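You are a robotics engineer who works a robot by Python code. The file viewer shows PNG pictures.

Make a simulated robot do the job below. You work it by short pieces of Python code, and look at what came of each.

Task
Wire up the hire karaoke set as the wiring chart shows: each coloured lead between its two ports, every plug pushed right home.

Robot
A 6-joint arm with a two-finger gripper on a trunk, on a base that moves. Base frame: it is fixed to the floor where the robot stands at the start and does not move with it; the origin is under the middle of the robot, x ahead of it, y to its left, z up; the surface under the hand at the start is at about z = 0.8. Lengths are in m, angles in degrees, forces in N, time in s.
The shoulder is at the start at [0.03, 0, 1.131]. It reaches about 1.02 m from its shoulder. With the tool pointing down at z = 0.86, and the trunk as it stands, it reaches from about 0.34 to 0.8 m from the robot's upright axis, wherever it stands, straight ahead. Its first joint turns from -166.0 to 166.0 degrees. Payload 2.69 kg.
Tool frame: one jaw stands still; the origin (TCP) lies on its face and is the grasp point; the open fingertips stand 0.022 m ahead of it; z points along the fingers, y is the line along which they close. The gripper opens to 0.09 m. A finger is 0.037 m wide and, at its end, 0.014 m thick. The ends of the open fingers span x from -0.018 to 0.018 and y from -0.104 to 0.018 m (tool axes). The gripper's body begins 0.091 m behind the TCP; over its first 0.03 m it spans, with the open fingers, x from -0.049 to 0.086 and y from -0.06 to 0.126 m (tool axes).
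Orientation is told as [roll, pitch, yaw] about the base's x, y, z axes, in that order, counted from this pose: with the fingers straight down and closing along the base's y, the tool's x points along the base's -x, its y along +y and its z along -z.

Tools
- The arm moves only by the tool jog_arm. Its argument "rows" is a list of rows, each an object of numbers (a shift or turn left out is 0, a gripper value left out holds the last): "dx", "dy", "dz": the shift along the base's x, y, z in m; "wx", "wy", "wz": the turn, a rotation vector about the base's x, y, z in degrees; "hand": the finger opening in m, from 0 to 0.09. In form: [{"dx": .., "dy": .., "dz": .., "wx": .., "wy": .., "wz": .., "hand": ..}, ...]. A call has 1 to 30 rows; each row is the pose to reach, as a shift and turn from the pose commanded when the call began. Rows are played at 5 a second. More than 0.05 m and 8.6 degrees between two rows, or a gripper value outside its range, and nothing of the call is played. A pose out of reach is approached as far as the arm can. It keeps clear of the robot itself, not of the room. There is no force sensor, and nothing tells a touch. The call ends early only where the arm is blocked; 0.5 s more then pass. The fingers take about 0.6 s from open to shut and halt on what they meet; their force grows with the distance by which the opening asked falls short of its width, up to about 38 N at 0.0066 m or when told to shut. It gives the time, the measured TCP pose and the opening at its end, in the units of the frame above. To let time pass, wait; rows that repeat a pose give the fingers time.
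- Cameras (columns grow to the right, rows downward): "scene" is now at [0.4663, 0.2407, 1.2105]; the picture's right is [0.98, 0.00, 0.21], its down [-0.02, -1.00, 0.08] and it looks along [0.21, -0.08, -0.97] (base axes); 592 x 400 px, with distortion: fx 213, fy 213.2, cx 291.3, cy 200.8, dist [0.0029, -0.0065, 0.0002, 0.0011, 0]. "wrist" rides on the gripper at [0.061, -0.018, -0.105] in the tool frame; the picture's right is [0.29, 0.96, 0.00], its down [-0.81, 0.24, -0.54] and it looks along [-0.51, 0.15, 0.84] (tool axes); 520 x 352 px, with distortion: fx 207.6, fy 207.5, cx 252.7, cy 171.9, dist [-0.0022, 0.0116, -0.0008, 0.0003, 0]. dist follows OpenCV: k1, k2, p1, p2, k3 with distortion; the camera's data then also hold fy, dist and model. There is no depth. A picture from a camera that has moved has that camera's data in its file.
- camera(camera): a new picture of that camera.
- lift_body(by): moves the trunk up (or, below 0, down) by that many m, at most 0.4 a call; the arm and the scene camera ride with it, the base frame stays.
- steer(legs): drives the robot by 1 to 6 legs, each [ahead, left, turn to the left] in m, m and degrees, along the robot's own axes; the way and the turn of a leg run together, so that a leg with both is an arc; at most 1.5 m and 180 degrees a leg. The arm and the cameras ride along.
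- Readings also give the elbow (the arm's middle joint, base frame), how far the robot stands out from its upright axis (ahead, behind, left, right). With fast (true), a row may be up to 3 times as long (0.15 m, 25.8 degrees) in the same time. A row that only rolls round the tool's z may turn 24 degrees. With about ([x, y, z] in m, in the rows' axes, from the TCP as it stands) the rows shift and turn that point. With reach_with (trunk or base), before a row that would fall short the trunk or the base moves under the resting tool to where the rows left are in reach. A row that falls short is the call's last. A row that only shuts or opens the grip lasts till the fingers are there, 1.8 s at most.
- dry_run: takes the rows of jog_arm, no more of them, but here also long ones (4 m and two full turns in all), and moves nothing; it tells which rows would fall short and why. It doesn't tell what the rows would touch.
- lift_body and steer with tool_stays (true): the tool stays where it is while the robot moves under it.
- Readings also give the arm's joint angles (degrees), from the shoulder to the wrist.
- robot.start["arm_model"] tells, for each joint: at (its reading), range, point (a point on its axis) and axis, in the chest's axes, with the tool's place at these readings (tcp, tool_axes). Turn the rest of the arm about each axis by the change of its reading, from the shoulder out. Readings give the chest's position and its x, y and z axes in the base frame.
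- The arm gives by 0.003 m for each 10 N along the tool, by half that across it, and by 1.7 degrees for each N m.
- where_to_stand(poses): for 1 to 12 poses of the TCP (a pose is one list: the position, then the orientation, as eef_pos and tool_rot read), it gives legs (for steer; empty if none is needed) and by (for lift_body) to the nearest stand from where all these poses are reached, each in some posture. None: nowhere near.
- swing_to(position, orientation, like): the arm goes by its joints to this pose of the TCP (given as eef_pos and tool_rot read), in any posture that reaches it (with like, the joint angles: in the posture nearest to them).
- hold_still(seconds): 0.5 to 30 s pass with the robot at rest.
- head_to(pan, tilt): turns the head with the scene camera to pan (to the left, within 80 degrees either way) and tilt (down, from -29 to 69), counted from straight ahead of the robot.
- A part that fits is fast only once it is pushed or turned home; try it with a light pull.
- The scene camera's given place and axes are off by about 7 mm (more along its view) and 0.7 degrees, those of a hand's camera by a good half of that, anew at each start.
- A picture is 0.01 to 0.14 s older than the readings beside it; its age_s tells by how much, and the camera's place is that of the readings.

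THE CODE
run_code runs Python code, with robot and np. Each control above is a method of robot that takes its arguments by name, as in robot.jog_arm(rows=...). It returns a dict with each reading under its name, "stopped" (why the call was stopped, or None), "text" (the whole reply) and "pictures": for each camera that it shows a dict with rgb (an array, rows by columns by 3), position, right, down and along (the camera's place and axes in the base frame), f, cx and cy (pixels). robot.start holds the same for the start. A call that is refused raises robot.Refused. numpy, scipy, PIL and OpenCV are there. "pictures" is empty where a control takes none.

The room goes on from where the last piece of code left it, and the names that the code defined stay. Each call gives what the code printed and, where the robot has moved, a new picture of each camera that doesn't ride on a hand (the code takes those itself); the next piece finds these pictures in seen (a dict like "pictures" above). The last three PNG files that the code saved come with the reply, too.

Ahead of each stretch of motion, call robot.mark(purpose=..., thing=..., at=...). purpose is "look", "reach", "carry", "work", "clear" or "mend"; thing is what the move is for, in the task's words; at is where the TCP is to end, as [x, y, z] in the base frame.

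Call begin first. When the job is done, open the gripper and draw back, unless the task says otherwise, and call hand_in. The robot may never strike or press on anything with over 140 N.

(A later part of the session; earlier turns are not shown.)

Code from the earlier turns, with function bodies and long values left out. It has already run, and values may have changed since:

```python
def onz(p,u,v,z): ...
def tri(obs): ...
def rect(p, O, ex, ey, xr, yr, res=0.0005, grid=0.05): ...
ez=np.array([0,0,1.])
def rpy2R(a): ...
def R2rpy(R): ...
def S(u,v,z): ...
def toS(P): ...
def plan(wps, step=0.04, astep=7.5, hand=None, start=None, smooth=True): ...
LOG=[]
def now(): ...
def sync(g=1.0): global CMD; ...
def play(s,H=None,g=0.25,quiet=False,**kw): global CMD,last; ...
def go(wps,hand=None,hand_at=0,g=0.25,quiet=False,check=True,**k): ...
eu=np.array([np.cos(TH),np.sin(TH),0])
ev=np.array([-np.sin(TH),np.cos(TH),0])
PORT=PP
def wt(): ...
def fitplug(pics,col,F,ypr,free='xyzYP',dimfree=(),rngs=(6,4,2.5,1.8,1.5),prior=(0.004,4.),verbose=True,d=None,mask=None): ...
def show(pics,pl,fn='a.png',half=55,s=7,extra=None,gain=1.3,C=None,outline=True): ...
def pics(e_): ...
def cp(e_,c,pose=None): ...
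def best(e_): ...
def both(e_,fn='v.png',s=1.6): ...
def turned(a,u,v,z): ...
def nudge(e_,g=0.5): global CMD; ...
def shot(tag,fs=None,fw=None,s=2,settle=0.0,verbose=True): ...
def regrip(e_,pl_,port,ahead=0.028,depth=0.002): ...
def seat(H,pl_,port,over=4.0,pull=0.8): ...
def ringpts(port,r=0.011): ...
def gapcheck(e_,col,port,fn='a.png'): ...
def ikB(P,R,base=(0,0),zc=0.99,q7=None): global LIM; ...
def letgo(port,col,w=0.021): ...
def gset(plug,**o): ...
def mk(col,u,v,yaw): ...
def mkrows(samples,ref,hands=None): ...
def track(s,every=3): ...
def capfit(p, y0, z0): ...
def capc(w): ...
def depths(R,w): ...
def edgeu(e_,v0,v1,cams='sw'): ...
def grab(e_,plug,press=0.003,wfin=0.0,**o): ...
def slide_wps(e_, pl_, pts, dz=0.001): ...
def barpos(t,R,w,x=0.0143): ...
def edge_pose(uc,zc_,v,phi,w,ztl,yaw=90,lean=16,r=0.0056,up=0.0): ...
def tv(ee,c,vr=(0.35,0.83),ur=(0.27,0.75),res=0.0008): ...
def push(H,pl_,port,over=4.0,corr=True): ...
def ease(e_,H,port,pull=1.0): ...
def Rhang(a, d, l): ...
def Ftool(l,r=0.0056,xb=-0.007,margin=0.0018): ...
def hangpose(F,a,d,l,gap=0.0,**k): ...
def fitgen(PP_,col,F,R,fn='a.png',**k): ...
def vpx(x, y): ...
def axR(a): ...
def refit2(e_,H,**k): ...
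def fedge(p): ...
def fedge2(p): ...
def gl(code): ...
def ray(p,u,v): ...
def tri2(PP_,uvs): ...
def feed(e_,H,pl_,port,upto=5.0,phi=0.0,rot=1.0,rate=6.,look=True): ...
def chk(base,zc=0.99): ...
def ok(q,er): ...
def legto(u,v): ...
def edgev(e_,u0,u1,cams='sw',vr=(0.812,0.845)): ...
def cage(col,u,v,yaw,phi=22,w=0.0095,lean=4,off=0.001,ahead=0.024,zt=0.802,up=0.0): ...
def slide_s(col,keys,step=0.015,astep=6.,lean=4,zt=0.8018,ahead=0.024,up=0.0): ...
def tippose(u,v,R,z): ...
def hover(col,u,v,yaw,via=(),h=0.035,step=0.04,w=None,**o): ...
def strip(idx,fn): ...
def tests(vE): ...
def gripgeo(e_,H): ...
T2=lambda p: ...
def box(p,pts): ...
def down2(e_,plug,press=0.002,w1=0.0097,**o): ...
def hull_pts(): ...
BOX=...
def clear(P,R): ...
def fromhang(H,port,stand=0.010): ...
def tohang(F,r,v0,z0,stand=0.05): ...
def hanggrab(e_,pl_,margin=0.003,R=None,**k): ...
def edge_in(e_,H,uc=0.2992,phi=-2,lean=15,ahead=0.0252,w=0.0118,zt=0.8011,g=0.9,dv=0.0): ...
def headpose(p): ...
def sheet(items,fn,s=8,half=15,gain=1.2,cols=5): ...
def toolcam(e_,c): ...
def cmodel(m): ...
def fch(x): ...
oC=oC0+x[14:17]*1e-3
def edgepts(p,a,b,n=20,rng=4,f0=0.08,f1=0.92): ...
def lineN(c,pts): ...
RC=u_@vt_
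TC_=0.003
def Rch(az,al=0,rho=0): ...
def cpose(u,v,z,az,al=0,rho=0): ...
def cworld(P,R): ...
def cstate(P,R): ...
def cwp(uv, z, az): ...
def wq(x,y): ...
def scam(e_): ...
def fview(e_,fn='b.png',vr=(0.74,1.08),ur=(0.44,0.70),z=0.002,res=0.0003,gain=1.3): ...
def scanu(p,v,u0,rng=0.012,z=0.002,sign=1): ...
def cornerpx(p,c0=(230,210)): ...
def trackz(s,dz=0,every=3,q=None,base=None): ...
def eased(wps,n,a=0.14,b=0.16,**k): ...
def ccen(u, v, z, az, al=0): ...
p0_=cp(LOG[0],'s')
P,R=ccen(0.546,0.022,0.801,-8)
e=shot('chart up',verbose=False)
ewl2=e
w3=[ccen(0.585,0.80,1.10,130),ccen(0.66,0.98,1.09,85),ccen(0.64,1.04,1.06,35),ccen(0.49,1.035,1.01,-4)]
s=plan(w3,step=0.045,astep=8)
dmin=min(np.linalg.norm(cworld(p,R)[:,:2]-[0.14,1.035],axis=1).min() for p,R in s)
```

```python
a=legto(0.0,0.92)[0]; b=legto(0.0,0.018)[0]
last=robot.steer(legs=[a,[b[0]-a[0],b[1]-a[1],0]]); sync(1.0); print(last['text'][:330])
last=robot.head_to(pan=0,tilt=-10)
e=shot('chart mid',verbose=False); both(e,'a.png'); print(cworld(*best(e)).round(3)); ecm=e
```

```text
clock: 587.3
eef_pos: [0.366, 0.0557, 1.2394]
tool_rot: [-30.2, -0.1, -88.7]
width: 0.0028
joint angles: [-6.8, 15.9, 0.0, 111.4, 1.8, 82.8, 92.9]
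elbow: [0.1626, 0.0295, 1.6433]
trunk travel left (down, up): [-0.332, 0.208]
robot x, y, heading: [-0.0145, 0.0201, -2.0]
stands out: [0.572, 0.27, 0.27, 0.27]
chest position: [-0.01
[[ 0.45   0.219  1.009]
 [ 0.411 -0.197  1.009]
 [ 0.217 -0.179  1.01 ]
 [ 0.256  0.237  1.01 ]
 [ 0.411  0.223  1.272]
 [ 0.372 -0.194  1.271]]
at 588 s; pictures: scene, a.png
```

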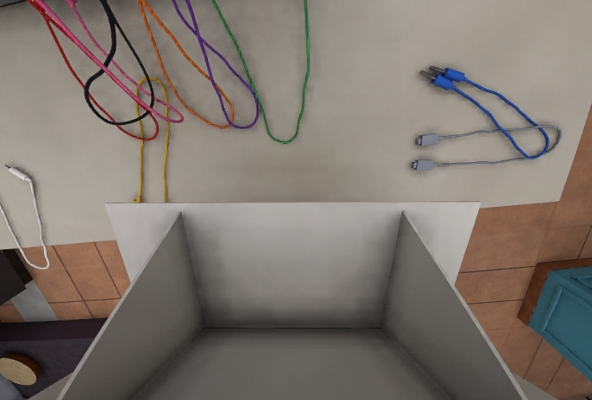

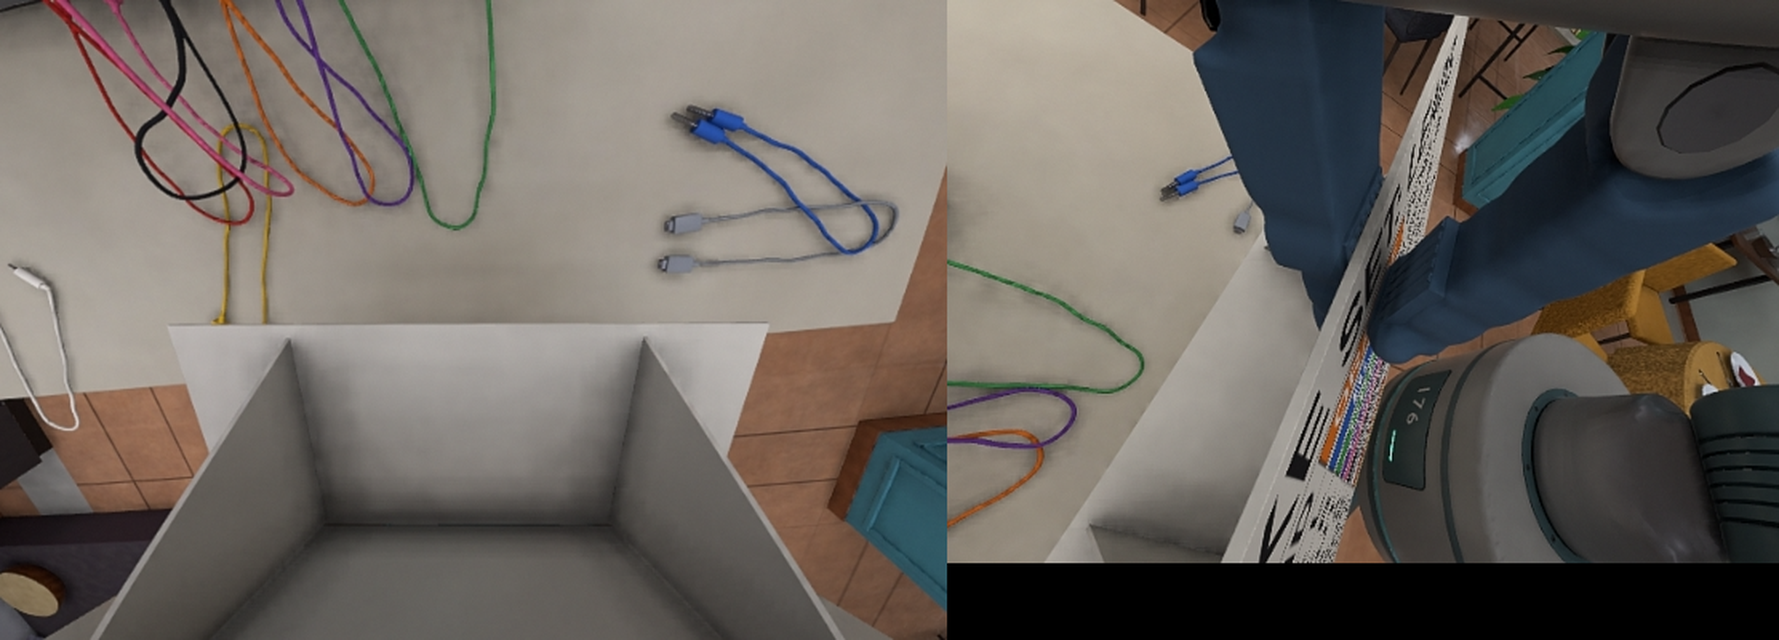

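```python
ps=cp(e,'s'); pw=cp(e,'w')
I=rect(ps,[0,0,0.804],ev,eu,(0.62,-0.6),(0.78,0.25),0.0008,0.05); I.save('a.png')
for nm,a,b in [('green',(285,142),wq(1142,365)),('purple',(243,127),wq(1076,412)),('orange',(222,127),wq(1042,455))]:
    X,r=tri([(ps,*a),(pw,*b)]); print(nm,toS(X).round(3),r)
```

```text
green [0.478 0.013 0.824] [0.0034, 0.0034]
purple [0.509 0.08  0.847] [0.0058, 0.0058]
orange [0.515 0.122 0.833] [0.0034, 0.0034]
at 588 s; pictures: a.png
```

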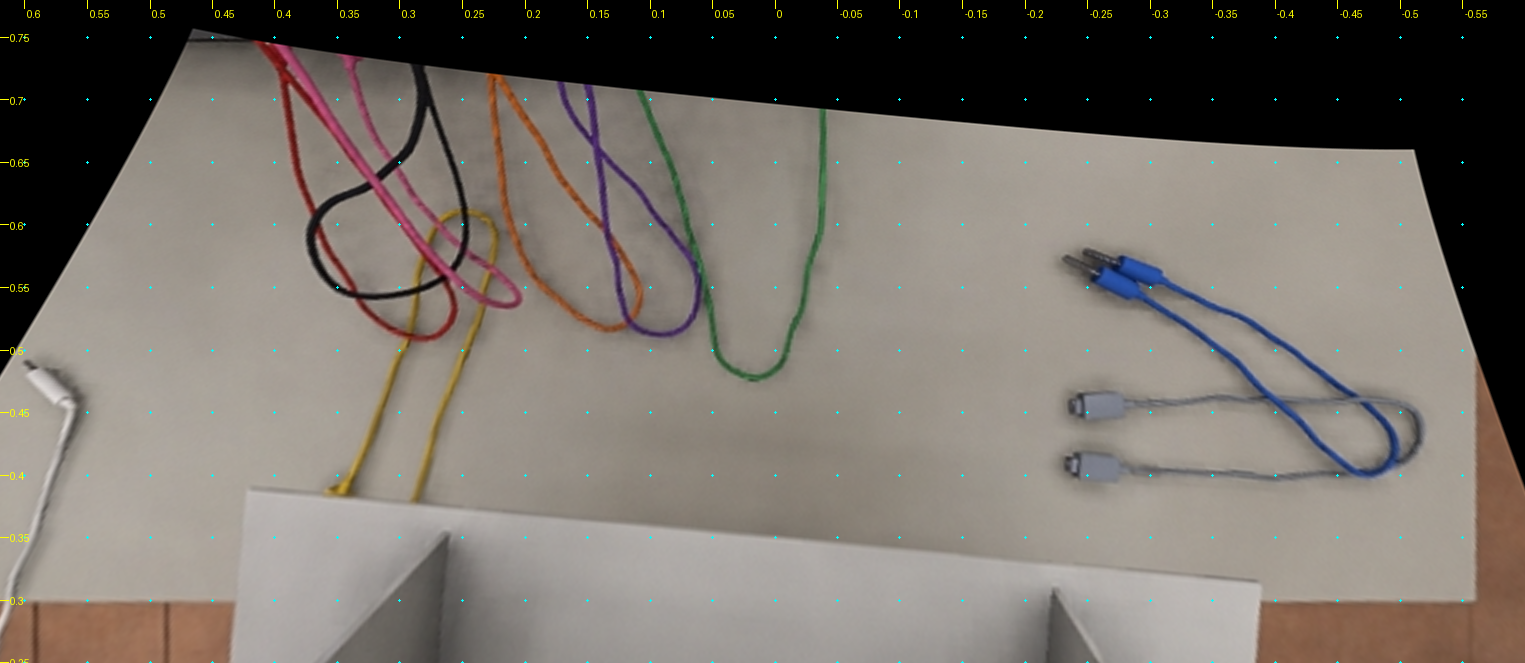

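```python
nudge(e,0.5)
go([ccen(0.35,0.008,0.86,-5,-1),ccen(0.36,0.008,0.8055,-5,-1)],step=0.035,g=0)
e=shot('chart down2',settle=0.3,verbose=False); both(e,'a.png'); print(cworld(*best(e)).round(4)); ecd=e
ps=cp(e,'s'); pw=cp(e,'w'); I=rect(ps,[0,0,0.804],ev,eu,(0.35,-0.25),(0.72,0.40),0.0005,0.05); I.save('b.png')
```

```text
t 590.5 uvz [0.3995 0.0024 1.0331] err mm [ 1.6  0.4 -1.6] aerr 0.30 w 0.0028 q [-5.8, 39.7, 0.0, 112.0, 1.2, 59.1, 91.2] zc 1.2629
[[ 0.4742  0.2103  0.8022]
 [ 0.4389 -0.2065  0.8015]
 [ 0.2446 -0.1901  0.8048]
 [ 0.2799  0.2268  0.8055]
 [ 0.4377  0.213   1.0648]
 [ 0.4024 -0.2038  1.0641]]
at 591 s; pictures: scene, a.png, b.png
```

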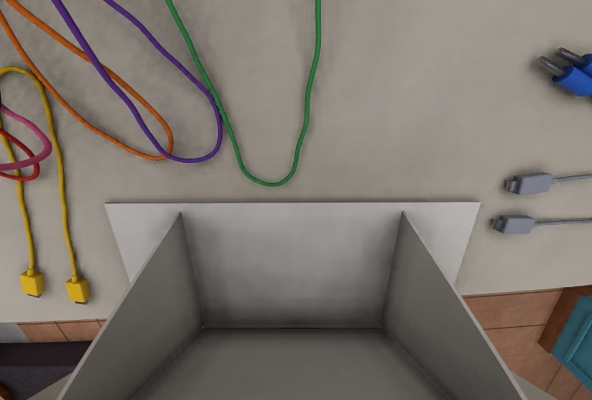

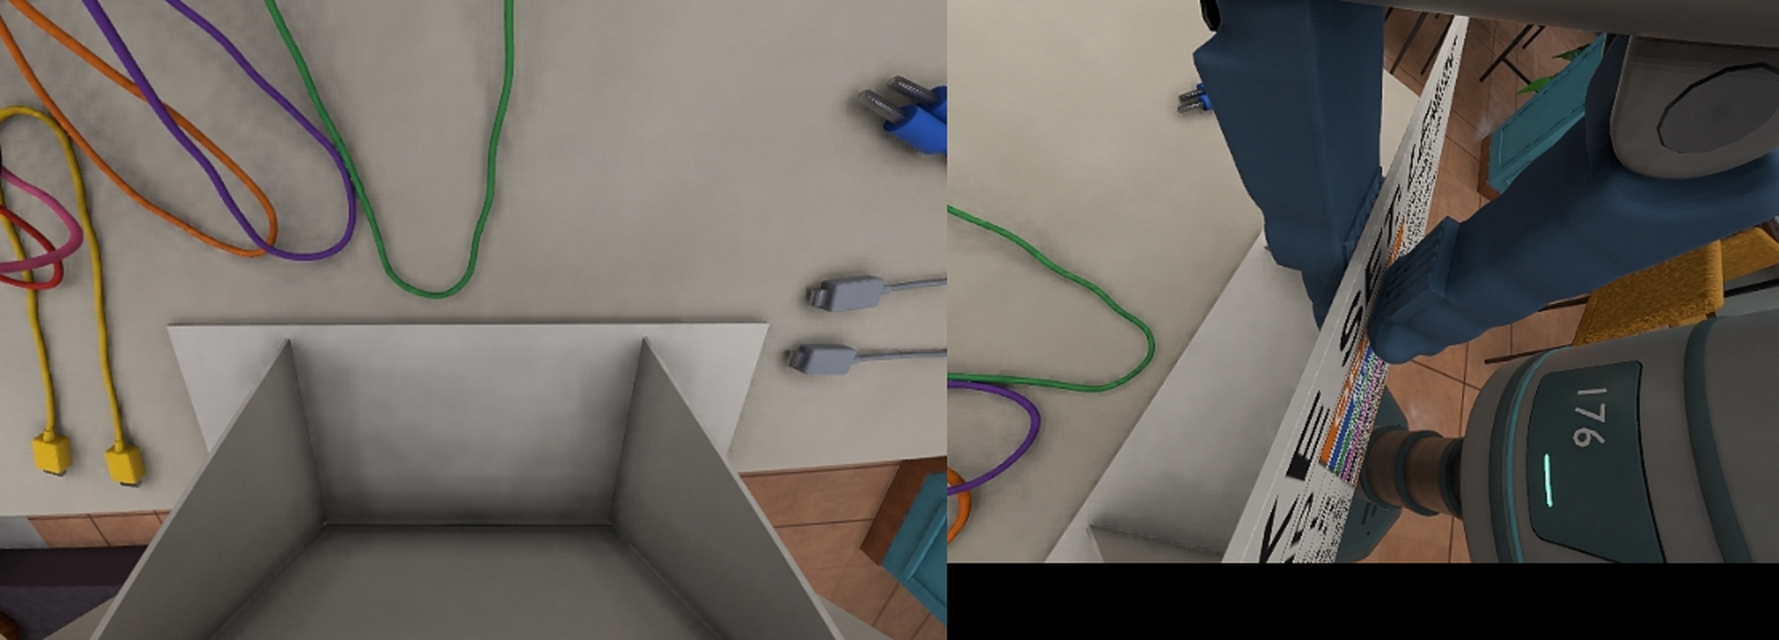

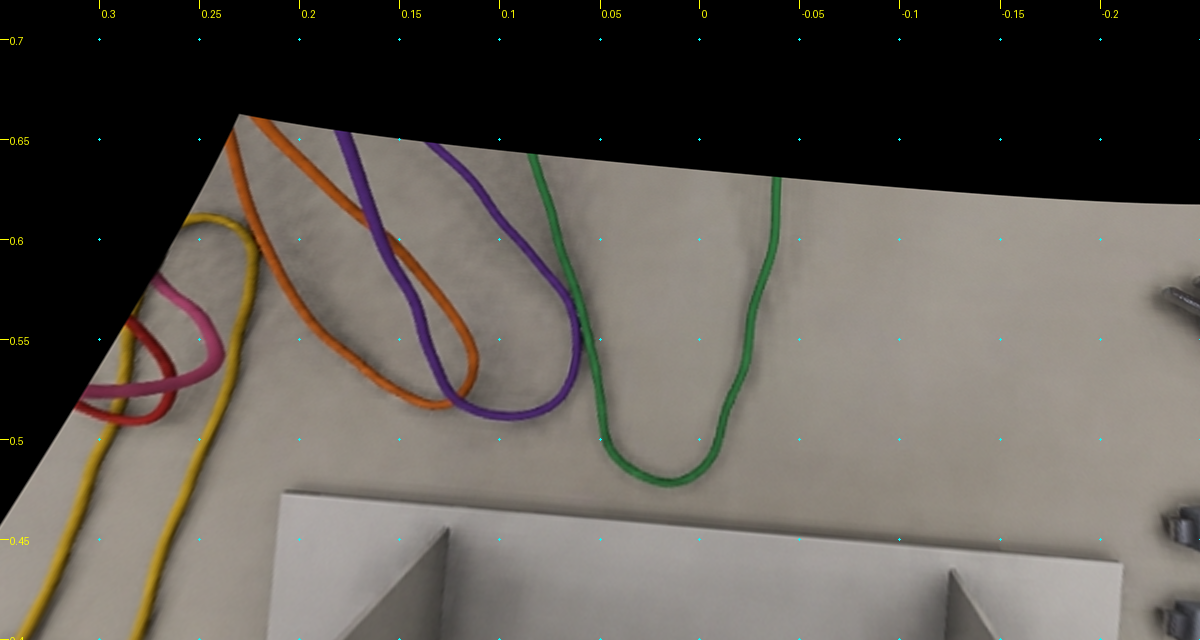

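```python
nudge(e,0.8)
s=eased([ccen(0.465,0.008,0.8037,-5,-1)],10)
play(s,g=0)
e=shot('chart half',settle=0.3,verbose=False); both(e,'a.png'); print(cworld(*best(e)).round(4))
```

```text
t 592.7 uvz [ 0.5011 -0.0004  1.0348] err mm [-1.8 -2.4  1.9] aerr 0.39 w 0.0028 q [-5.9, 48.8, 0.0, 90.8, 1.6, 71.2, 91.7] zc 1.2628
[[ 0.5775  0.2068  0.8047]
 [ 0.5391 -0.2098  0.8034]
 [ 0.345  -0.1919  0.8068]
 [ 0.3833  0.2246  0.8081]
 [ 0.5412  0.2093  1.0674]
 [ 0.5028 -0.2072  1.0661]]
at 593 s; pictures: scene, a.png
```

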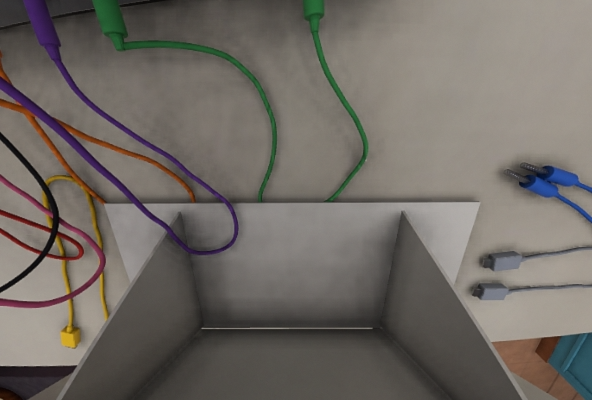

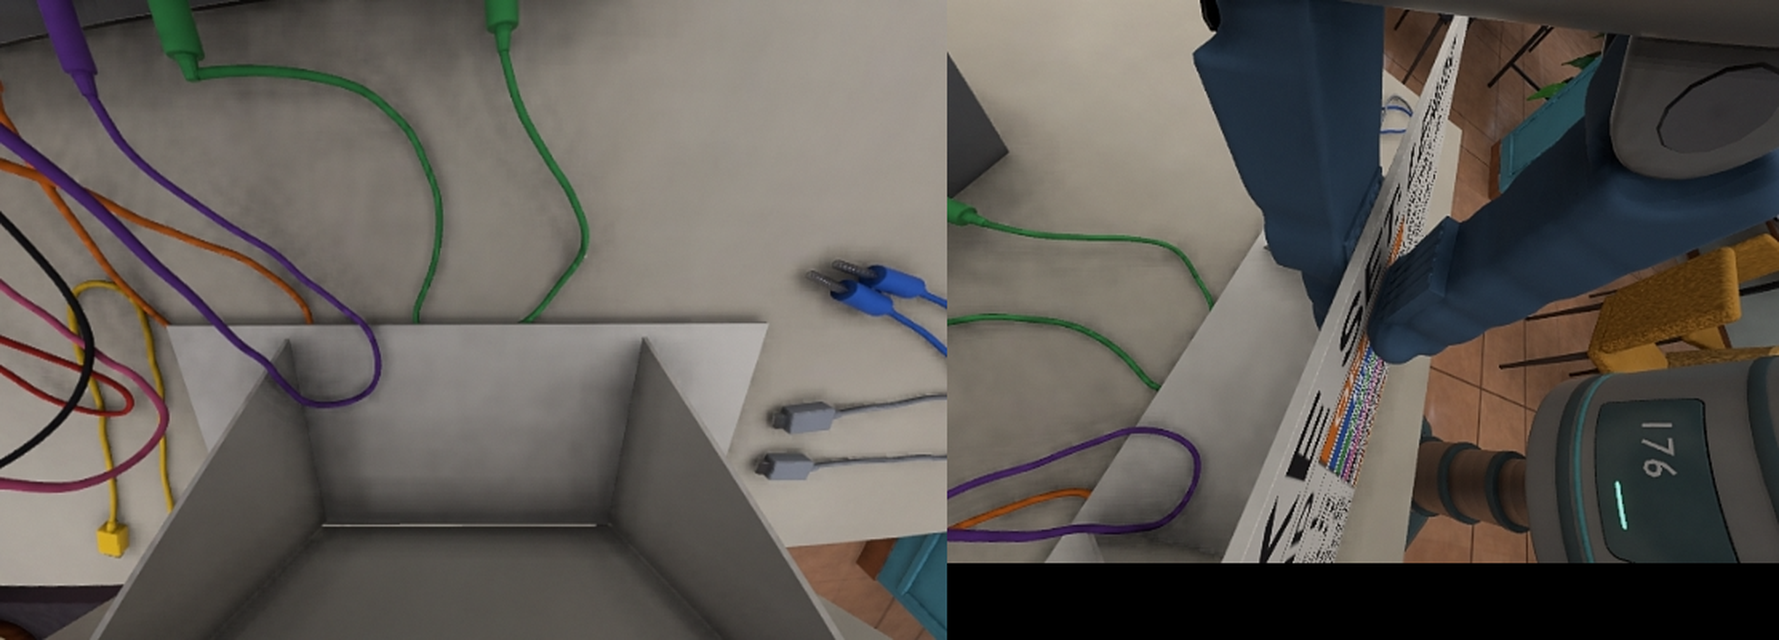

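```python
last=robot.head_to(pan=-10,tilt=20)
nudge(e,0.8)
P,R=ccen(0.553,0.010,0.8075,-4.5,0); print(clear(P,R))
s=eased([ccen(0.485,0.008,0.8085,-5,0),(P,R)],10)
play(s,g=0)
e=shot('chart in',settle=0.3); both(e,'a.png'); print(cworld(*best(e)).round(4))
```

```text
('spkR', np.float64(0.013), 'minz 1.032')
t 596.2 uvz [0.5882 0.004  1.0371] err mm [ 1.2 -0.7 -0.3] aerr 0.26 w 0.0028 q [-6.8, 58.1, 0.0, 69.5, 1.4, 82.3, 92.4] zc 1.2631
  reg {'s': [], 'w': []} rms 0.00 d [0. 0. 0.] vs cmd [ 1.5 -0.3  0.1]
[[ 0.6658  0.2102  0.8072]
 [ 0.6317 -0.2068  0.8079]
 [ 0.4374 -0.1909  0.8082]
 [ 0.4714  0.226   0.8075]
 [ 0.6254  0.2139  1.0693]
 [ 0.5914 -0.203   1.07  ]]
at 596 s; pictures: scene, a.png
```

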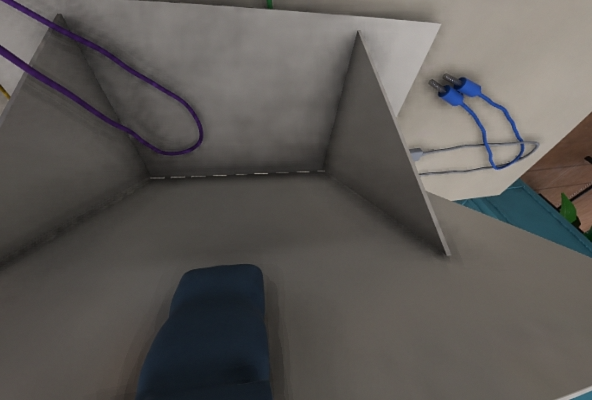

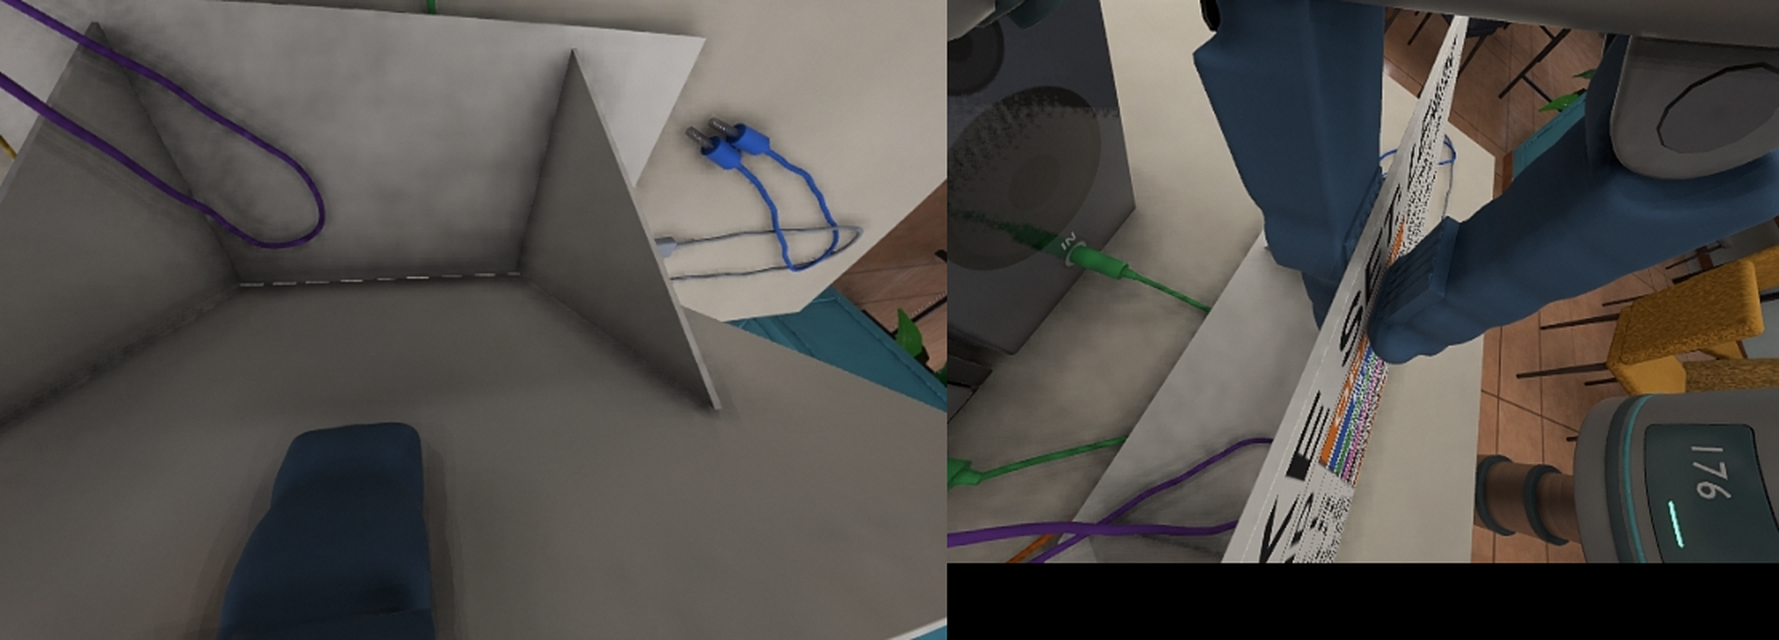

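```python
nudge(e,0.8); t,R=now()
t1=t+S(0.004,0.002,-0.0025)
play([(t*0.5+t1*0.5,R),(t1,R)],g=0,quiet=True)
robot.mark(purpose='clear',thing='wiring chart stand',at=(t1-R[:,2]*0.07+ez*0.03).tolist())
y,z=R[:,1],R[:,2]
play([(t1,R),(t1+y*0.003,R),(t1+y*0.006-z*0.012,R),(t1+y*0.008-z*0.035,R),(t1+y*0.008-z*0.06,R),(t1+y*0.004-z*0.078+ez*0.006,R),(t1-z*0.083+ez*0.016,R)],[0.028]*7,g=0.5)
e=shot('chart free',settle=0.2); both(e,'a.png'); ecf=e
for i,q in enumerate(LOG):
    if 95<=i<=140: print(i,q['tag'],toS(q['pose'][0]).round(3),R2rpy(q['pose'][1]).round(0),'w',q['width'],'base',toS([q['base'][0],q['base'][1],0]).round(2)[:2],'zc %.2f'%q['chest'][0][2],np.round(q['q']).astype(int)[[0,1,3,4,5,6]])
```

```text
t 599.3 uvz [0.6331 0.0042 1.1224] err mm [-0.5  1.1 -0.4] aerr 0.42 w 0.0282 q [-6.9, 59.3, 0.0, 53.0, 1.2, 97.5, 92.4] zc 1.2632
  reg {'s': [], 'w': []} rms 0.00 d [0. 0. 0.] vs cmd [-0.   0.5 -0.4]
95 orange look [ 0.538 -0.262  1.089] [ 6. -6. 41.] w 0.014 base [ 0.   -0.19] zc 0.99 [  4  14  90   9  76 -47]
96 orange hover [ 0.694 -0.233  0.855] [ 23. -20.  95.] w 0.014 base [ 0.   -0.19] zc 0.99 [   1   65   40   16  101 -102]
97 orange caged [ 0.684 -0.235  0.824] [ 23. -21.  95.] w 0.0101 base [ 0.   -0.19] zc 0.99 [   2   64   47   16   95 -103]
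98 orange closed [ 0.683 -0.235  0.824] [ 23. -20.  94.] w 0.0065 base [ 0.   -0.19] zc 0.99 [   2   64   47   16   94 -103]
99 orange lifted [ 0.683 -0.234  0.833] [ 23. -20.  94.] w 0.0002 base [ 0.   -0.19] zc 0.99 [   2   63   48   16   95 -103]
100 orange lifted2 [ 0.683 -0.234  0.833] [ 23. -20.  94.] w 0.0002 base [ 0.   -0.19] zc 0.99 [   2   63   47   16   95 -103]
101 orange pinched [ 0.682 -0.24   0.824] [21. -6. 98.] w 0.0072 base [ 0.   -0.19] zc 0.99 [ -2  61  51   4  90 -98]
102 orange tow1 [ 0.55  -0.138  0.821] [ 22.  -7. 144.] w 0.0072 base [ 0.   -0.19] zc 0.99 [ -18   42   91   -8   69 -124]
103 orange tow2 [0.315 0.091 0.822] [22. -6. 98.] w 0.0072 base [ 0.   -0.19] zc 0.99 [-43  27 120  22  50 -74]
104 orange edge open [0.294 0.09  0.818] [ -2. -15.  99.] w 0.0118 base [ 0.   -0.19] zc 0.99 [-49  16 140  38  17 -86]
105 orange edge closed [0.294 0.09  0.818] [ -2. -15.  99.] w 0.0096 base [ 0.   -0.19] zc 0.99 [-49  16 140  38  17 -86]
106 orange high [ 0.551 -0.119  1.371] [-11. -25.  42.] w 0.0096 base [ 0.   -0.19] zc 0.99 [-16   8  57   0  88 -23]
107 orange pre SEND [0.695 0.208 0.857] [  0. -16.   7.] w 0.0096 base [ 0.   -0.19] zc 0.99 [-41  56  56 -11  56  39]
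108 orange in SEND [0.7   0.211 0.859] [ -0. -16.   8.] w 0.0096 base [ 0.   -0.19] zc 0.99 [-41  57  53 -10  57  38]
109 orange in SEND [0.707 0.212 0.858] [ -0. -16.   8.] w 0.0096 base [ 0.   -0.19] zc 0.99 [-41  58  50 -10  59  37]
110 orange pushed [0.717 0.213 0.858] [ -0. -15.   8.] w 0.0096 base [ 0.   -0.19] zc 0.99 [-41  61  45  -9  62  36]
111 orange eased [0.717 0.213 0.858] [ -0. -15.   8.] w 0.0096 base [ 0.   -0.19] zc 0.99 [-41  60  47 -10  60  36]
112 orange2 prehang [0.216 0.156 0.786] [  -0.   50. -174.] w 0.0215 base [ 0.   -0.19] zc 0.99 [-97  34 137 -83  51 -11]
113 orange2 prehang b [0.216 0.156 0.786] [  -0.   50. -174.] w 0.0215 base [ 0.   -0.19] zc 0.99 [-97  34 137 -83  51 -11]
114 orange2 closed [0.254 0.163 0.724] [   1.   50. -173.] w 0.0105 base [ 0.   -0.19] zc 0.99 [-91  44 134 -94  49  -3]
115 orange pre EIN [0.691 0.19  0.95 ] [ -0. -40.   7.] w 0.0105 base [ 0.   -0.19] zc 0.99 [-45  40  79 -44  35  68]
116 orange in EIN [0.702 0.191 0.953] [ -0. -41.   5.] w 0.0105 base [ 0.   -0.19] zc 0.99 [-45  41  77 -43  37  68]
117 orange in EIN [0.708 0.19  0.953] [  0. -41.   5.] w 0.0105 base [ 0.   -0.19] zc 0.99 [-44  41  76 -43  37  68]
118 orange pushed [0.717 0.191 0.953] [ -0. -41.   5.] w 0.0105 base [ 0.   -0.19] zc 0.99 [-44  43  73 -42  38  66]
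119 orange eased [0.717 0.191 0.953] [  0. -41.   5.] w 0.0105 base [ 0.   -0.19] zc 0.99 [-44  42  74 -42  37  66]
120 black2 prehang [0.21  0.2   0.763] [   0.   50. -173.] w 0.0245 base [ 0.   -0.19] zc 0.99 [-98  40 129 -80  51 -14]
121 black2 closed [0.252 0.208 0.719] [  -0.   50. -173.] w 0.0133 base [ 0.   -0.19] zc 0.99 [-92  47 126 -90  50  -9]
122 black pre MICB [0.671 0.16  1.048] [ -1. -31.   7.] w 0.0133 base [ 0.   -0.19] zc 0.99 [-42  33  71 -22  52  45]
123 black in MICB [0.704 0.158 1.05 ] [ -0. -30.   6.] w 0.0133 base [ 0.   -0.19] zc 0.99 [-40  38  62 -20  56  41]
124 black pushed [0.713 0.159 1.05 ] [ -0. -30.   6.] w 0.0133 base [ 0.   -0.19] zc 0.99 [-40  40  59 -19  57  40]
125 black eased [0.713 0.159 1.049] [ -0. -30.   6.] w 0.0133 base [ 0.   -0.19] zc 0.99 [-40  39  60 -20  56  41]
126 red look [ 0.757 -0.277  0.902] [ 19.  -7. 105.] w 0.0146 base [ 0.08 -0.18] zc 0.99 [   2   55   51    1   94 -109]
127 red hover [ 0.803 -0.277  0.842] [ 20.  -7. 109.] w 0.0146 base [ 0.08 -0.18] zc 0.99 [   1   73   24   -1  104 -111]
128 red caged [ 0.792 -0.279  0.822] [ 20.  -7. 109.] w 0.0107 base [ 0.08 -0.18] zc 0.99 [   1   70   33   -1   98 -111]
129 red pinched [ 0.792 -0.279  0.822] [ 20.  -7. 109.] w 0.0073 base [ 0.08 -0.18] zc 0.99 [   1   70   33   -1   98 -111]
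130 red tow [0.315 0.16  0.823] [20. -7. 99.] w 0.0073 base [ 0.08 -0.18] zc 0.99 [-56  24 126  28  44 -67]
131 red edge open [0.294 0.148 0.816] [  1. -15.  98.] w 0.0117 base [ 0.08 -0.18] zc 0.99 [-62  14 142  38  15 -73]
132 red edge closed [0.295 0.147 0.816] [  1. -15.  99.] w 0.01 base [ 0.08 -0.18] zc 0.99 [-62  14 142  39  15 -74]
133 red high [ 0.575 -0.112  1.372] [-11. -24.  43.] w 0.01 base [ 0.08 -0.18] zc 0.99 [-15  -1  67   2  87 -26]
134 red pre MUSR [0.693 0.36  0.855] [ -0. -16.   8.] w 0.01 base [ 0.03 -0.07] zc 0.99 [-44  53  62 -12  53  42]
135 red in MUSR [0.709 0.362 0.858] [  0. -16.   8.] w 0.01 base [ 0.03 -0.07] zc 0.99 [-43  55  56 -11  55  40]
136 red pushed [0.717 0.362 0.858] [ -0. -16.   8.] w 0.01 base [ 0.03 -0.07] zc 0.99 [-43  57  53 -10  57  39]
137 red eased [0.717 0.362 0.858] [  0. -16.   8.] w 0.01 base [ 0.03 -0.07] zc 0.99 [-43  56  54 -11  56  39]
138 red2 prehang [0.215 0.342 0.776] [   0.   50. -174.] w 0.0221 base [ 0.03 -0.07] zc 0.99 [-101   38  128  -75   52  -17]
139 red2 closed [0.253 0.346 0.722] [   0.   50. -173.] w 0.0107 base [ 0.03 -0.07] zc 0.99 [-96  46 126 -85  50 -10]
140 red pre OUTR [0.689 0.307 0.953] [ -1. -41.   7.] w 0.01 base [ 0.03 -0.07] zc 0.99 [-46  35  88 -48  34  74]
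at 599 s; pictures: scene, a.png
```

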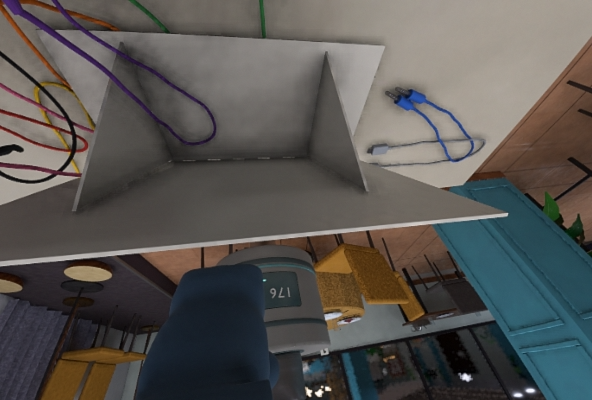

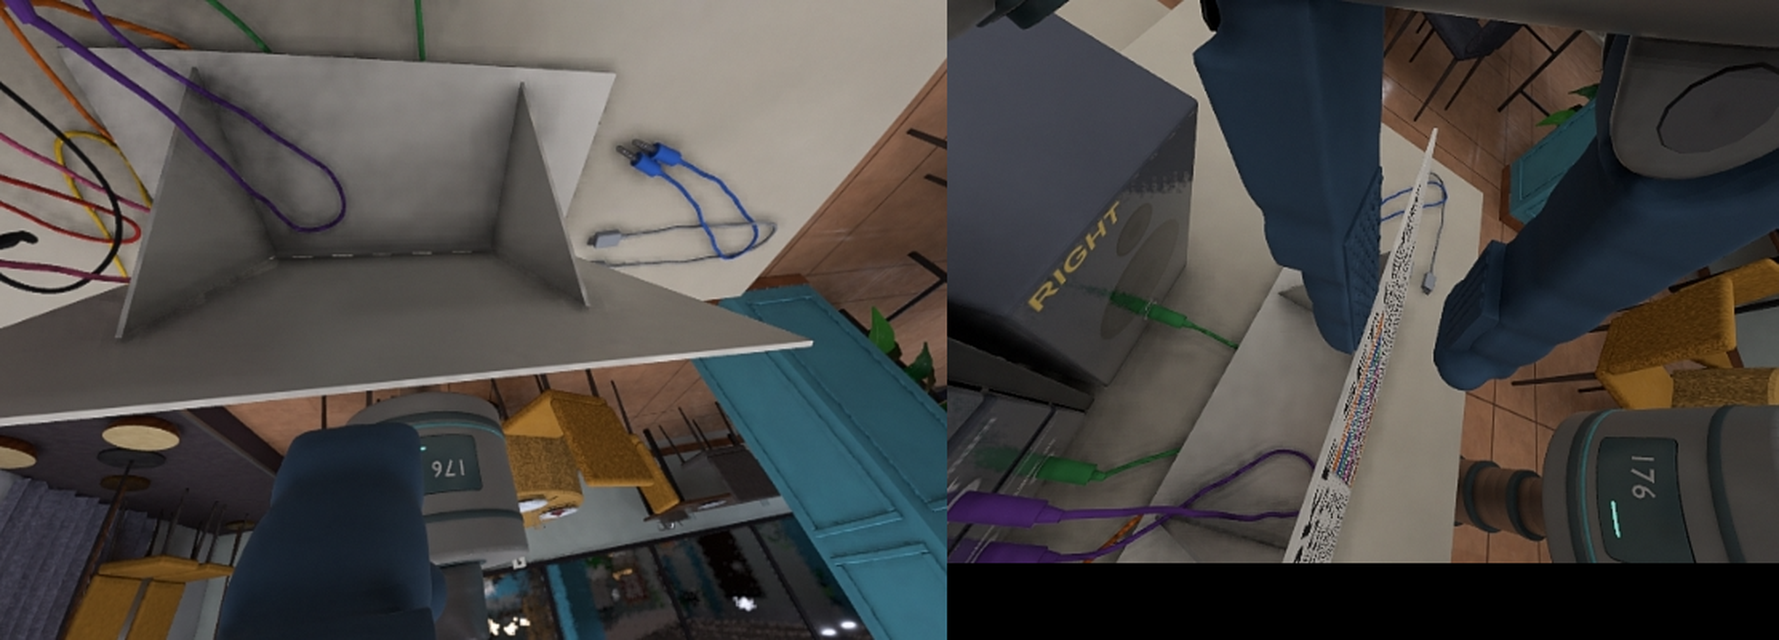

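```python
ps=cp(e,'s')
cA,cB=[toS(onz(ps,*q,0.808)) for q in [(36,29),(385,46)]]; print('lip corners',cA.round(3),cB.round(3),np.linalg.norm(cA-cB))
ps=scam(ewl2); print([toS(onz(ps,*q,0.8066)).round(3) for q in [(333,192),(338,196),(348,201),(383,189),(388,190),(405,191),(347,75)]])
```

```text
lip corners [0.668 0.214 0.808] [ 0.637 -0.204  0.808] 0.4195583009348995
[array([0.454, 0.561, 0.807]), array([0.467, 0.569, 0.807]), array([0.484, 0.587, 0.807]), array([0.479, 0.664, 0.807]), array([0.484, 0.672, 0.807]), array([0.495, 0.701, 0.807]), array([0.238, 0.666, 0.807])]
at 599 s; pictures: none, as the robot has not moved
```

```python
CHART=dict(lip=(0.6525,0.005),az=-4.2)
BOX['chart']=((0.55,-0.21,0.8),(0.67,0.225,1.075)); BOX['chartlow']=((0.44,-0.2,0.8),(0.56,0.235,0.97))
p0=mk('white',0.495,0.701,69); G,G2,Rr,ax,g=gset(p0)
robot.mark(purpose='reach',thing='white lead, plug',at=G2.tolist())
off=S(0.03,0.382,-0.272); Pt=G+ax*0.10-off; print(toS(Pt))
t,R=now()
wps=[(S(0.60,0.03,1.19),rpy2R([-22,-3,-65])),(S(0.52,0.2,1.21),rpy2R([0,-6,10])),(Pt,Rr)]
s=plan(wps,step=0.045,astep=8); print(len(s)); track(s,5); print(min(clear(p,R)[1] for p,R in s[2:]))
go(wps,step=0.045,astep=8,hand=0.0145,hand_at=0.3,g=0.5)
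x,y,h=last['robot x, y, heading']; lg=legto(0.03,0.40); last=robot.steer(legs=lg); sync(1.0)
last=robot.lift_body(by=0.99-last['chest position'][2]); sync(1.0)
e=shot('white look2',settle=0.2); both(e,'a.png'); print(toS(e['pose'][0]),e['base'])
```

```text
[0.4869 0.2827 1.19  ]
24
0 [0.628 0.008 1.134] [-8. 57.  0. 56. -0. 96. 90.] 0.0
5 [0.582 0.068 1.194] [-17.  37.   0.  81.  -9.  77.  67.] 0.0
10 [0.544 0.149 1.204] [-25.  26.   0.  97.  -7.  59.  40.] 0.0
15 [0.513 0.217 1.206] [-29.  21.   0. 104.   5.  50.   1.] 0.0
20 [0.495 0.263 1.195] [-29.  27.   0.  98.  18.  61. -41.] 0.0
23 [0.487 0.283 1.19 ] [-30.  31.   0.  94.  20.  67. -56.] 0.0
0.096
t 604.5 uvz [0.4853 0.2825 1.1896] err mm [-1.6 -0.2 -0.4] aerr 0.29 w 0.014 q [-30.1, 30.2, 0.0, 94.5, 20.4, 66.6, -56.5] zc 1.2632
  reg {'s': [], 'w': []} rms 0.00 d [0. 0. 0.] vs cmd [ 0.3  0.  -0.1]
[0.5254 0.665  0.9186] [-0.0167, 0.4013, -1.7]
at 611 s; pictures: scene, a.png
```

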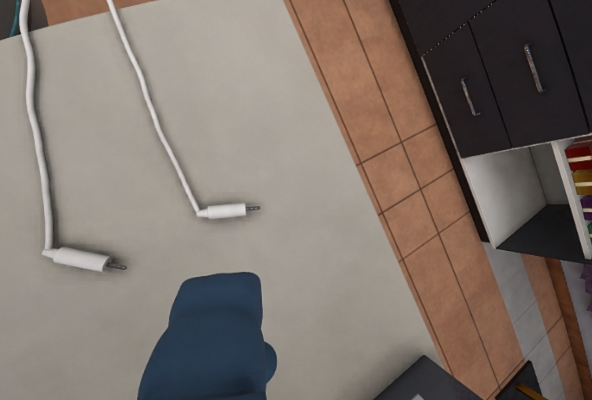

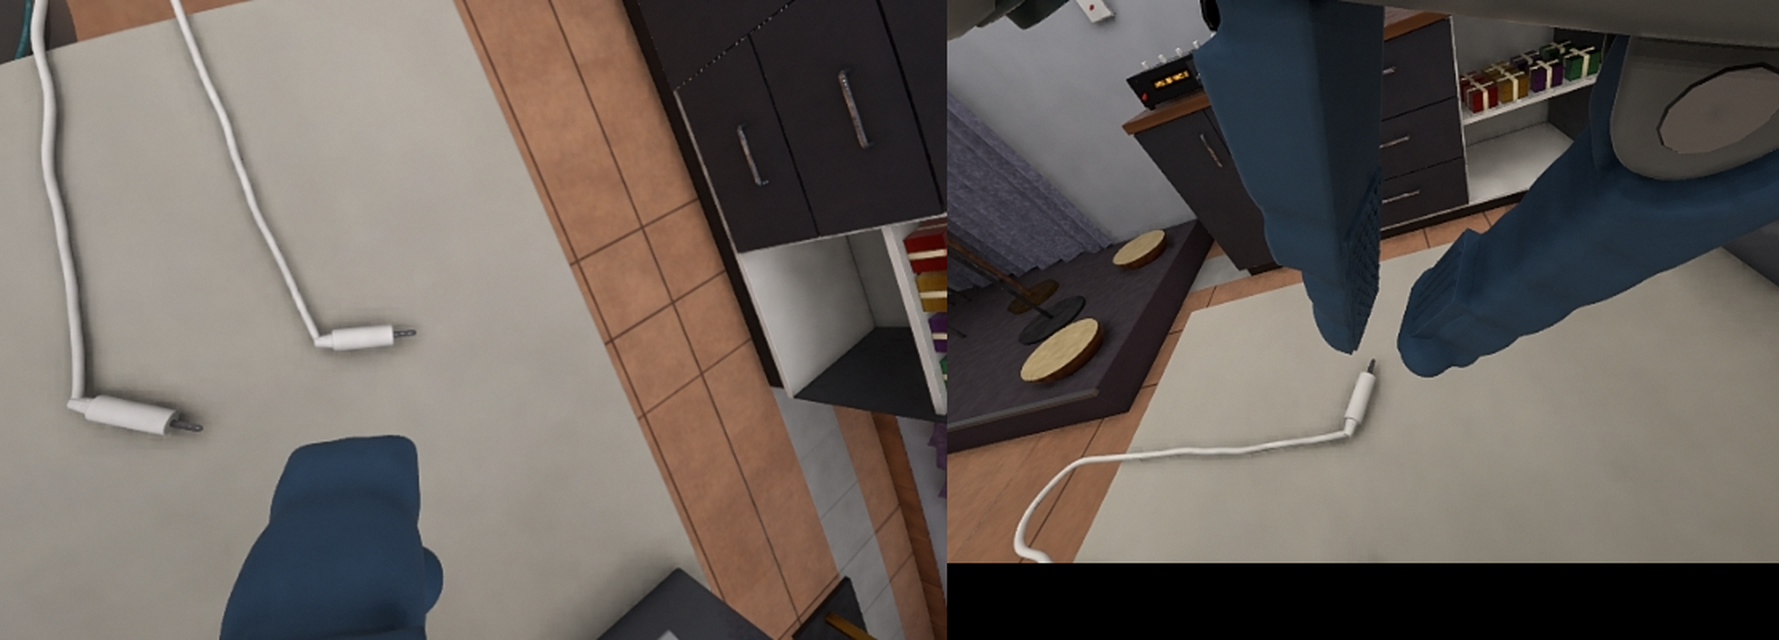

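```python
pl=fitplug(pics(e),'white',p0['F'],p0['ypr'],free='xyzY',rngs=(10,7,5,3,2,1.5),prior=(0.008,8.)); show(pics(e),pl,'b.png',half=45,s=7); edgev(e,0.33,0.6); o=edgeu(e,0.5,0.8)
nudge(e,0.5); G,G2,Rr,ax,g=gset(pl,ahead=0.024)
go([(G+ax*0.03,Rr)],step=0.025,g=0)
e=shot('white hover2',settle=0.3); both(e,'v.png')
pl=fitplug(pics(e),'white',pl['F'],pl['ypr'],free='xyzY',rngs=(6,4,3,2,1.5),prior=(0.006,5.)); show(pics(e),pl,'a.png',half=55,s=7); edgev(e,0.33,0.6)
```

```text
white F [0.4919 0.7017 0.8073] ypr [68.1  0.   0. ] tip [0.4969 0.7143 0.8073] {} n [(82, 29), (67, 19)] med 0.15
left edge s 3 v 0.8290 sd 0.0003 u 0.505..0.565
left edge w 33 v 0.8278 sd 0.0017 u 0.330..0.565
edge s 5 u 0.2980 sd 0.0070 v 0.610..0.635
edge w 35 u 0.2980 sd 0.0005 v 0.630..0.800
t 613.3 uvz [0.4928 0.6757 0.8517] err mm [ 1.2 -0.2 -0.5] aerr 0.24 w 0.014 q [-32.5, 32.7, 0.0, 102.7, 23.4, 55.9, -57.8] zc 0.9922
  reg {'s': [], 'w': []} rms 0.00 d [0. 0. 0.] vs cmd [ 0.9  0.3 -1. ]
white F [0.4918 0.7015 0.8072] ypr [68.2  0.   0. ] tip [0.4969 0.7141 0.8072] {} n [(72, 43), (64, 20)] med 0.16
left edge s 48 v 0.8282 sd 0.0003 u 0.360..0.595
left edge w 35 v 0.8272 sd 0.0030 u 0.330..0.595
at 613 s; pictures: scene, b.png, v.png, a.png
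```

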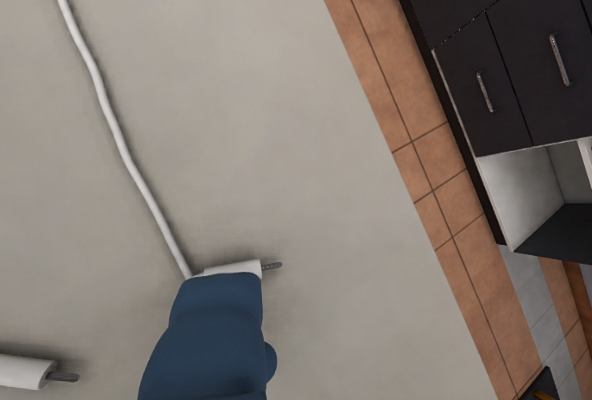

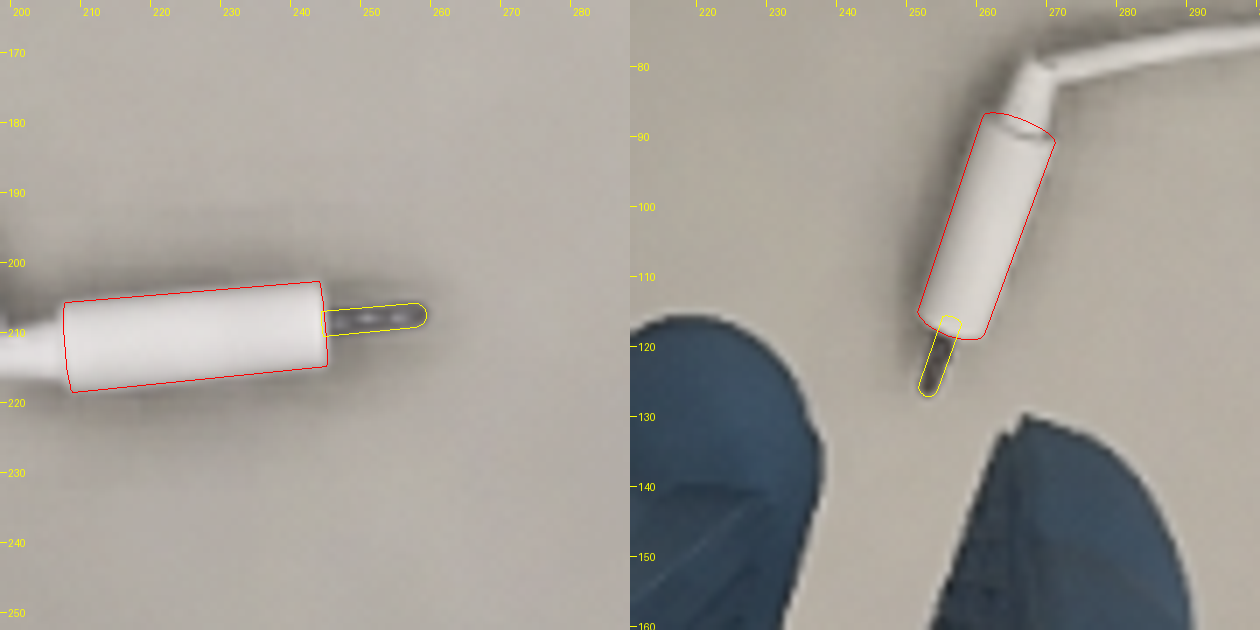

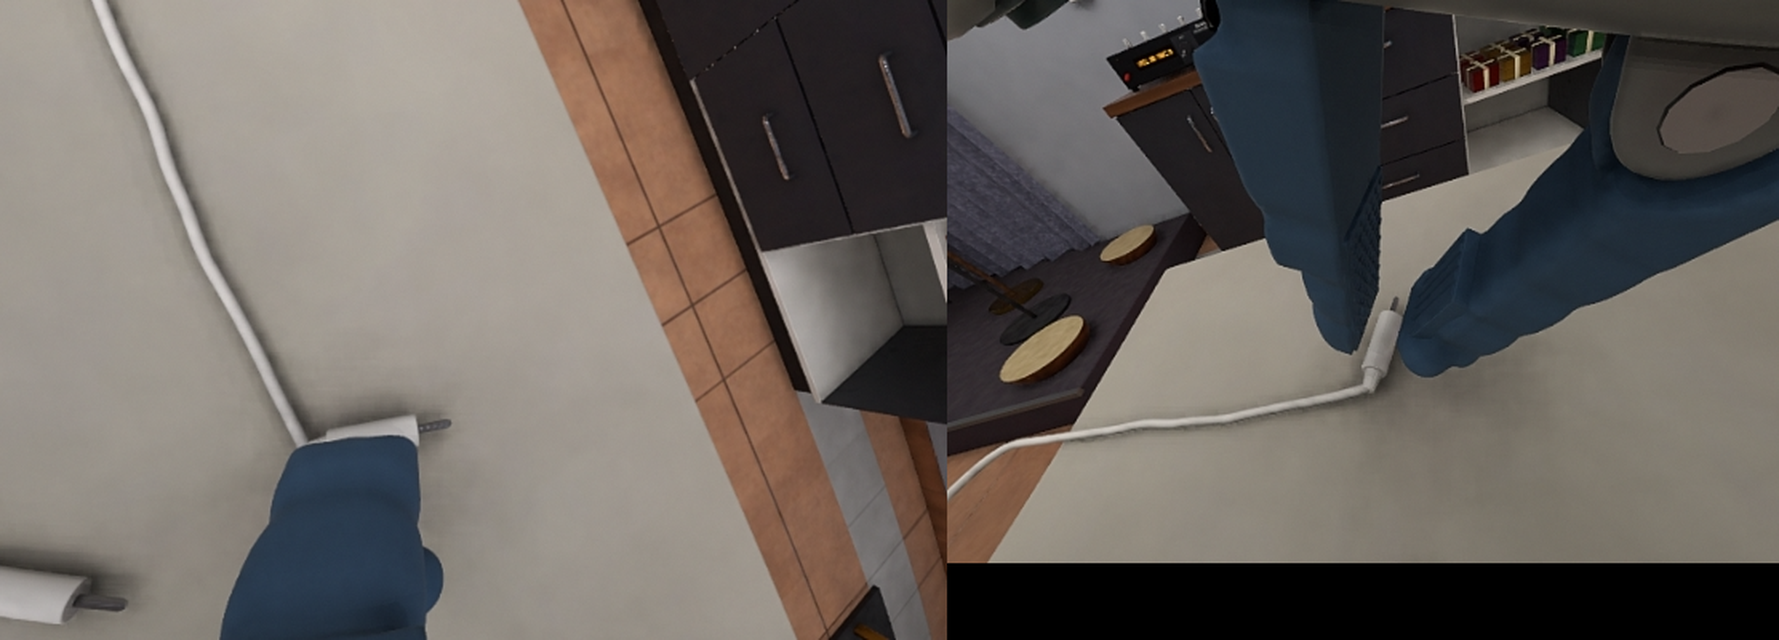

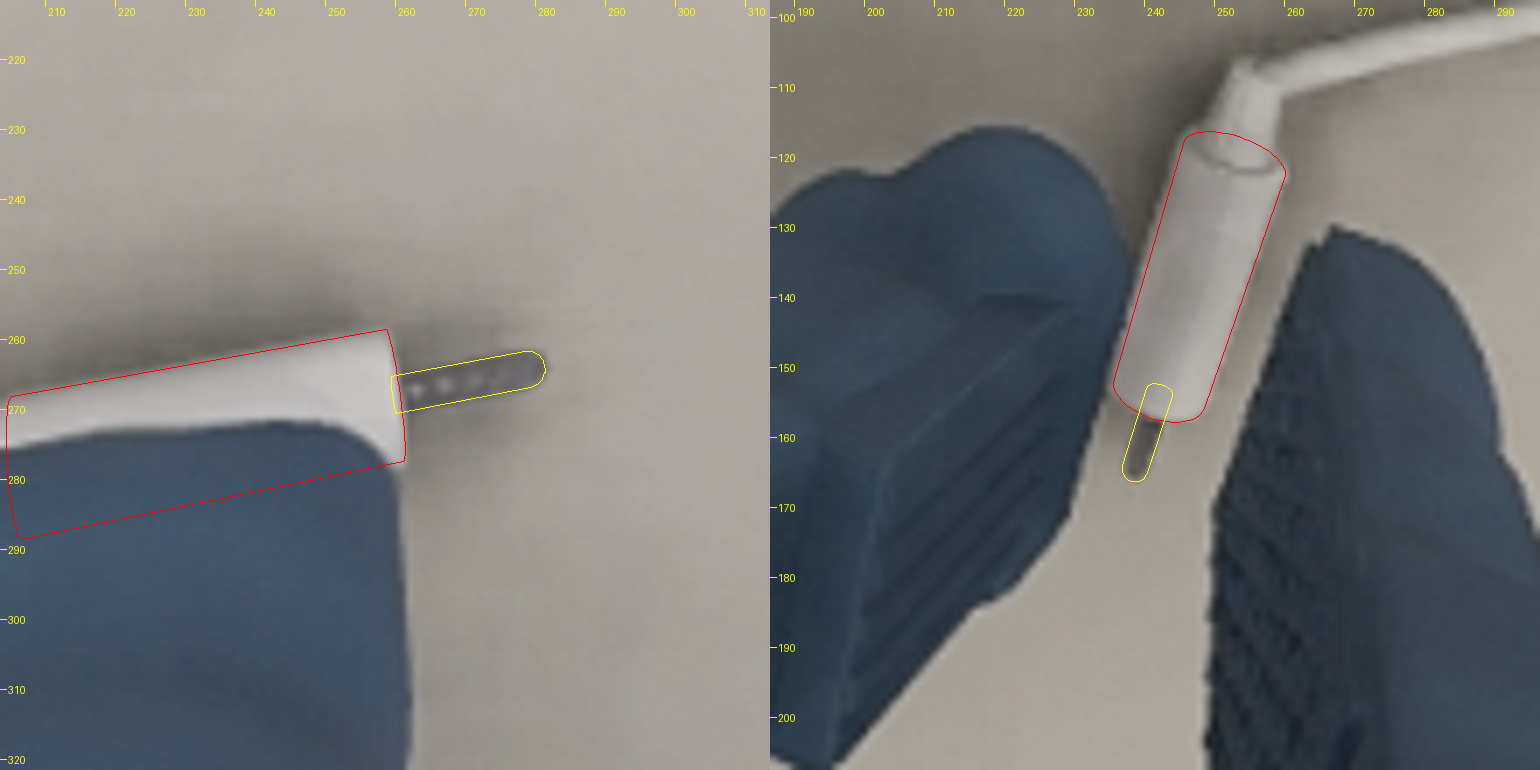

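```python
e,H,pl=down2(e,pl,press=0.0005,ahead=0.0245)
```

```text
t 614.7 uvz [0.4806 0.6786 0.8216] err mm [-2.  -0.2  0.2] aerr 0.47 w 0.0104 q [-33.3, 34.1, 0.0, 105.7, 25.0, 51.2, -59.7] zc 0.9922
  reg {'s': [], 'w': []} rms 0.00 d [0. 0. 0.] vs cmd [-1.7  0.   0.7]
white F [0.4917 0.7014 0.8067] ypr [68.  -2.1  0. ] tip [0.4968 0.714  0.8062] {} n [(41, 52), (25, 17)] med 0.26
  in tool F [-23.   -6.7  17. ] lean 9.2 side -0.9
   w 10.4  cap gap 2.6 at x 7.4 s -31.0 angle 27  q [ 7.6 -6.2 12. ]  tips z 0.8015 0.8018
at 615 s; pictures: scene, a.png
```

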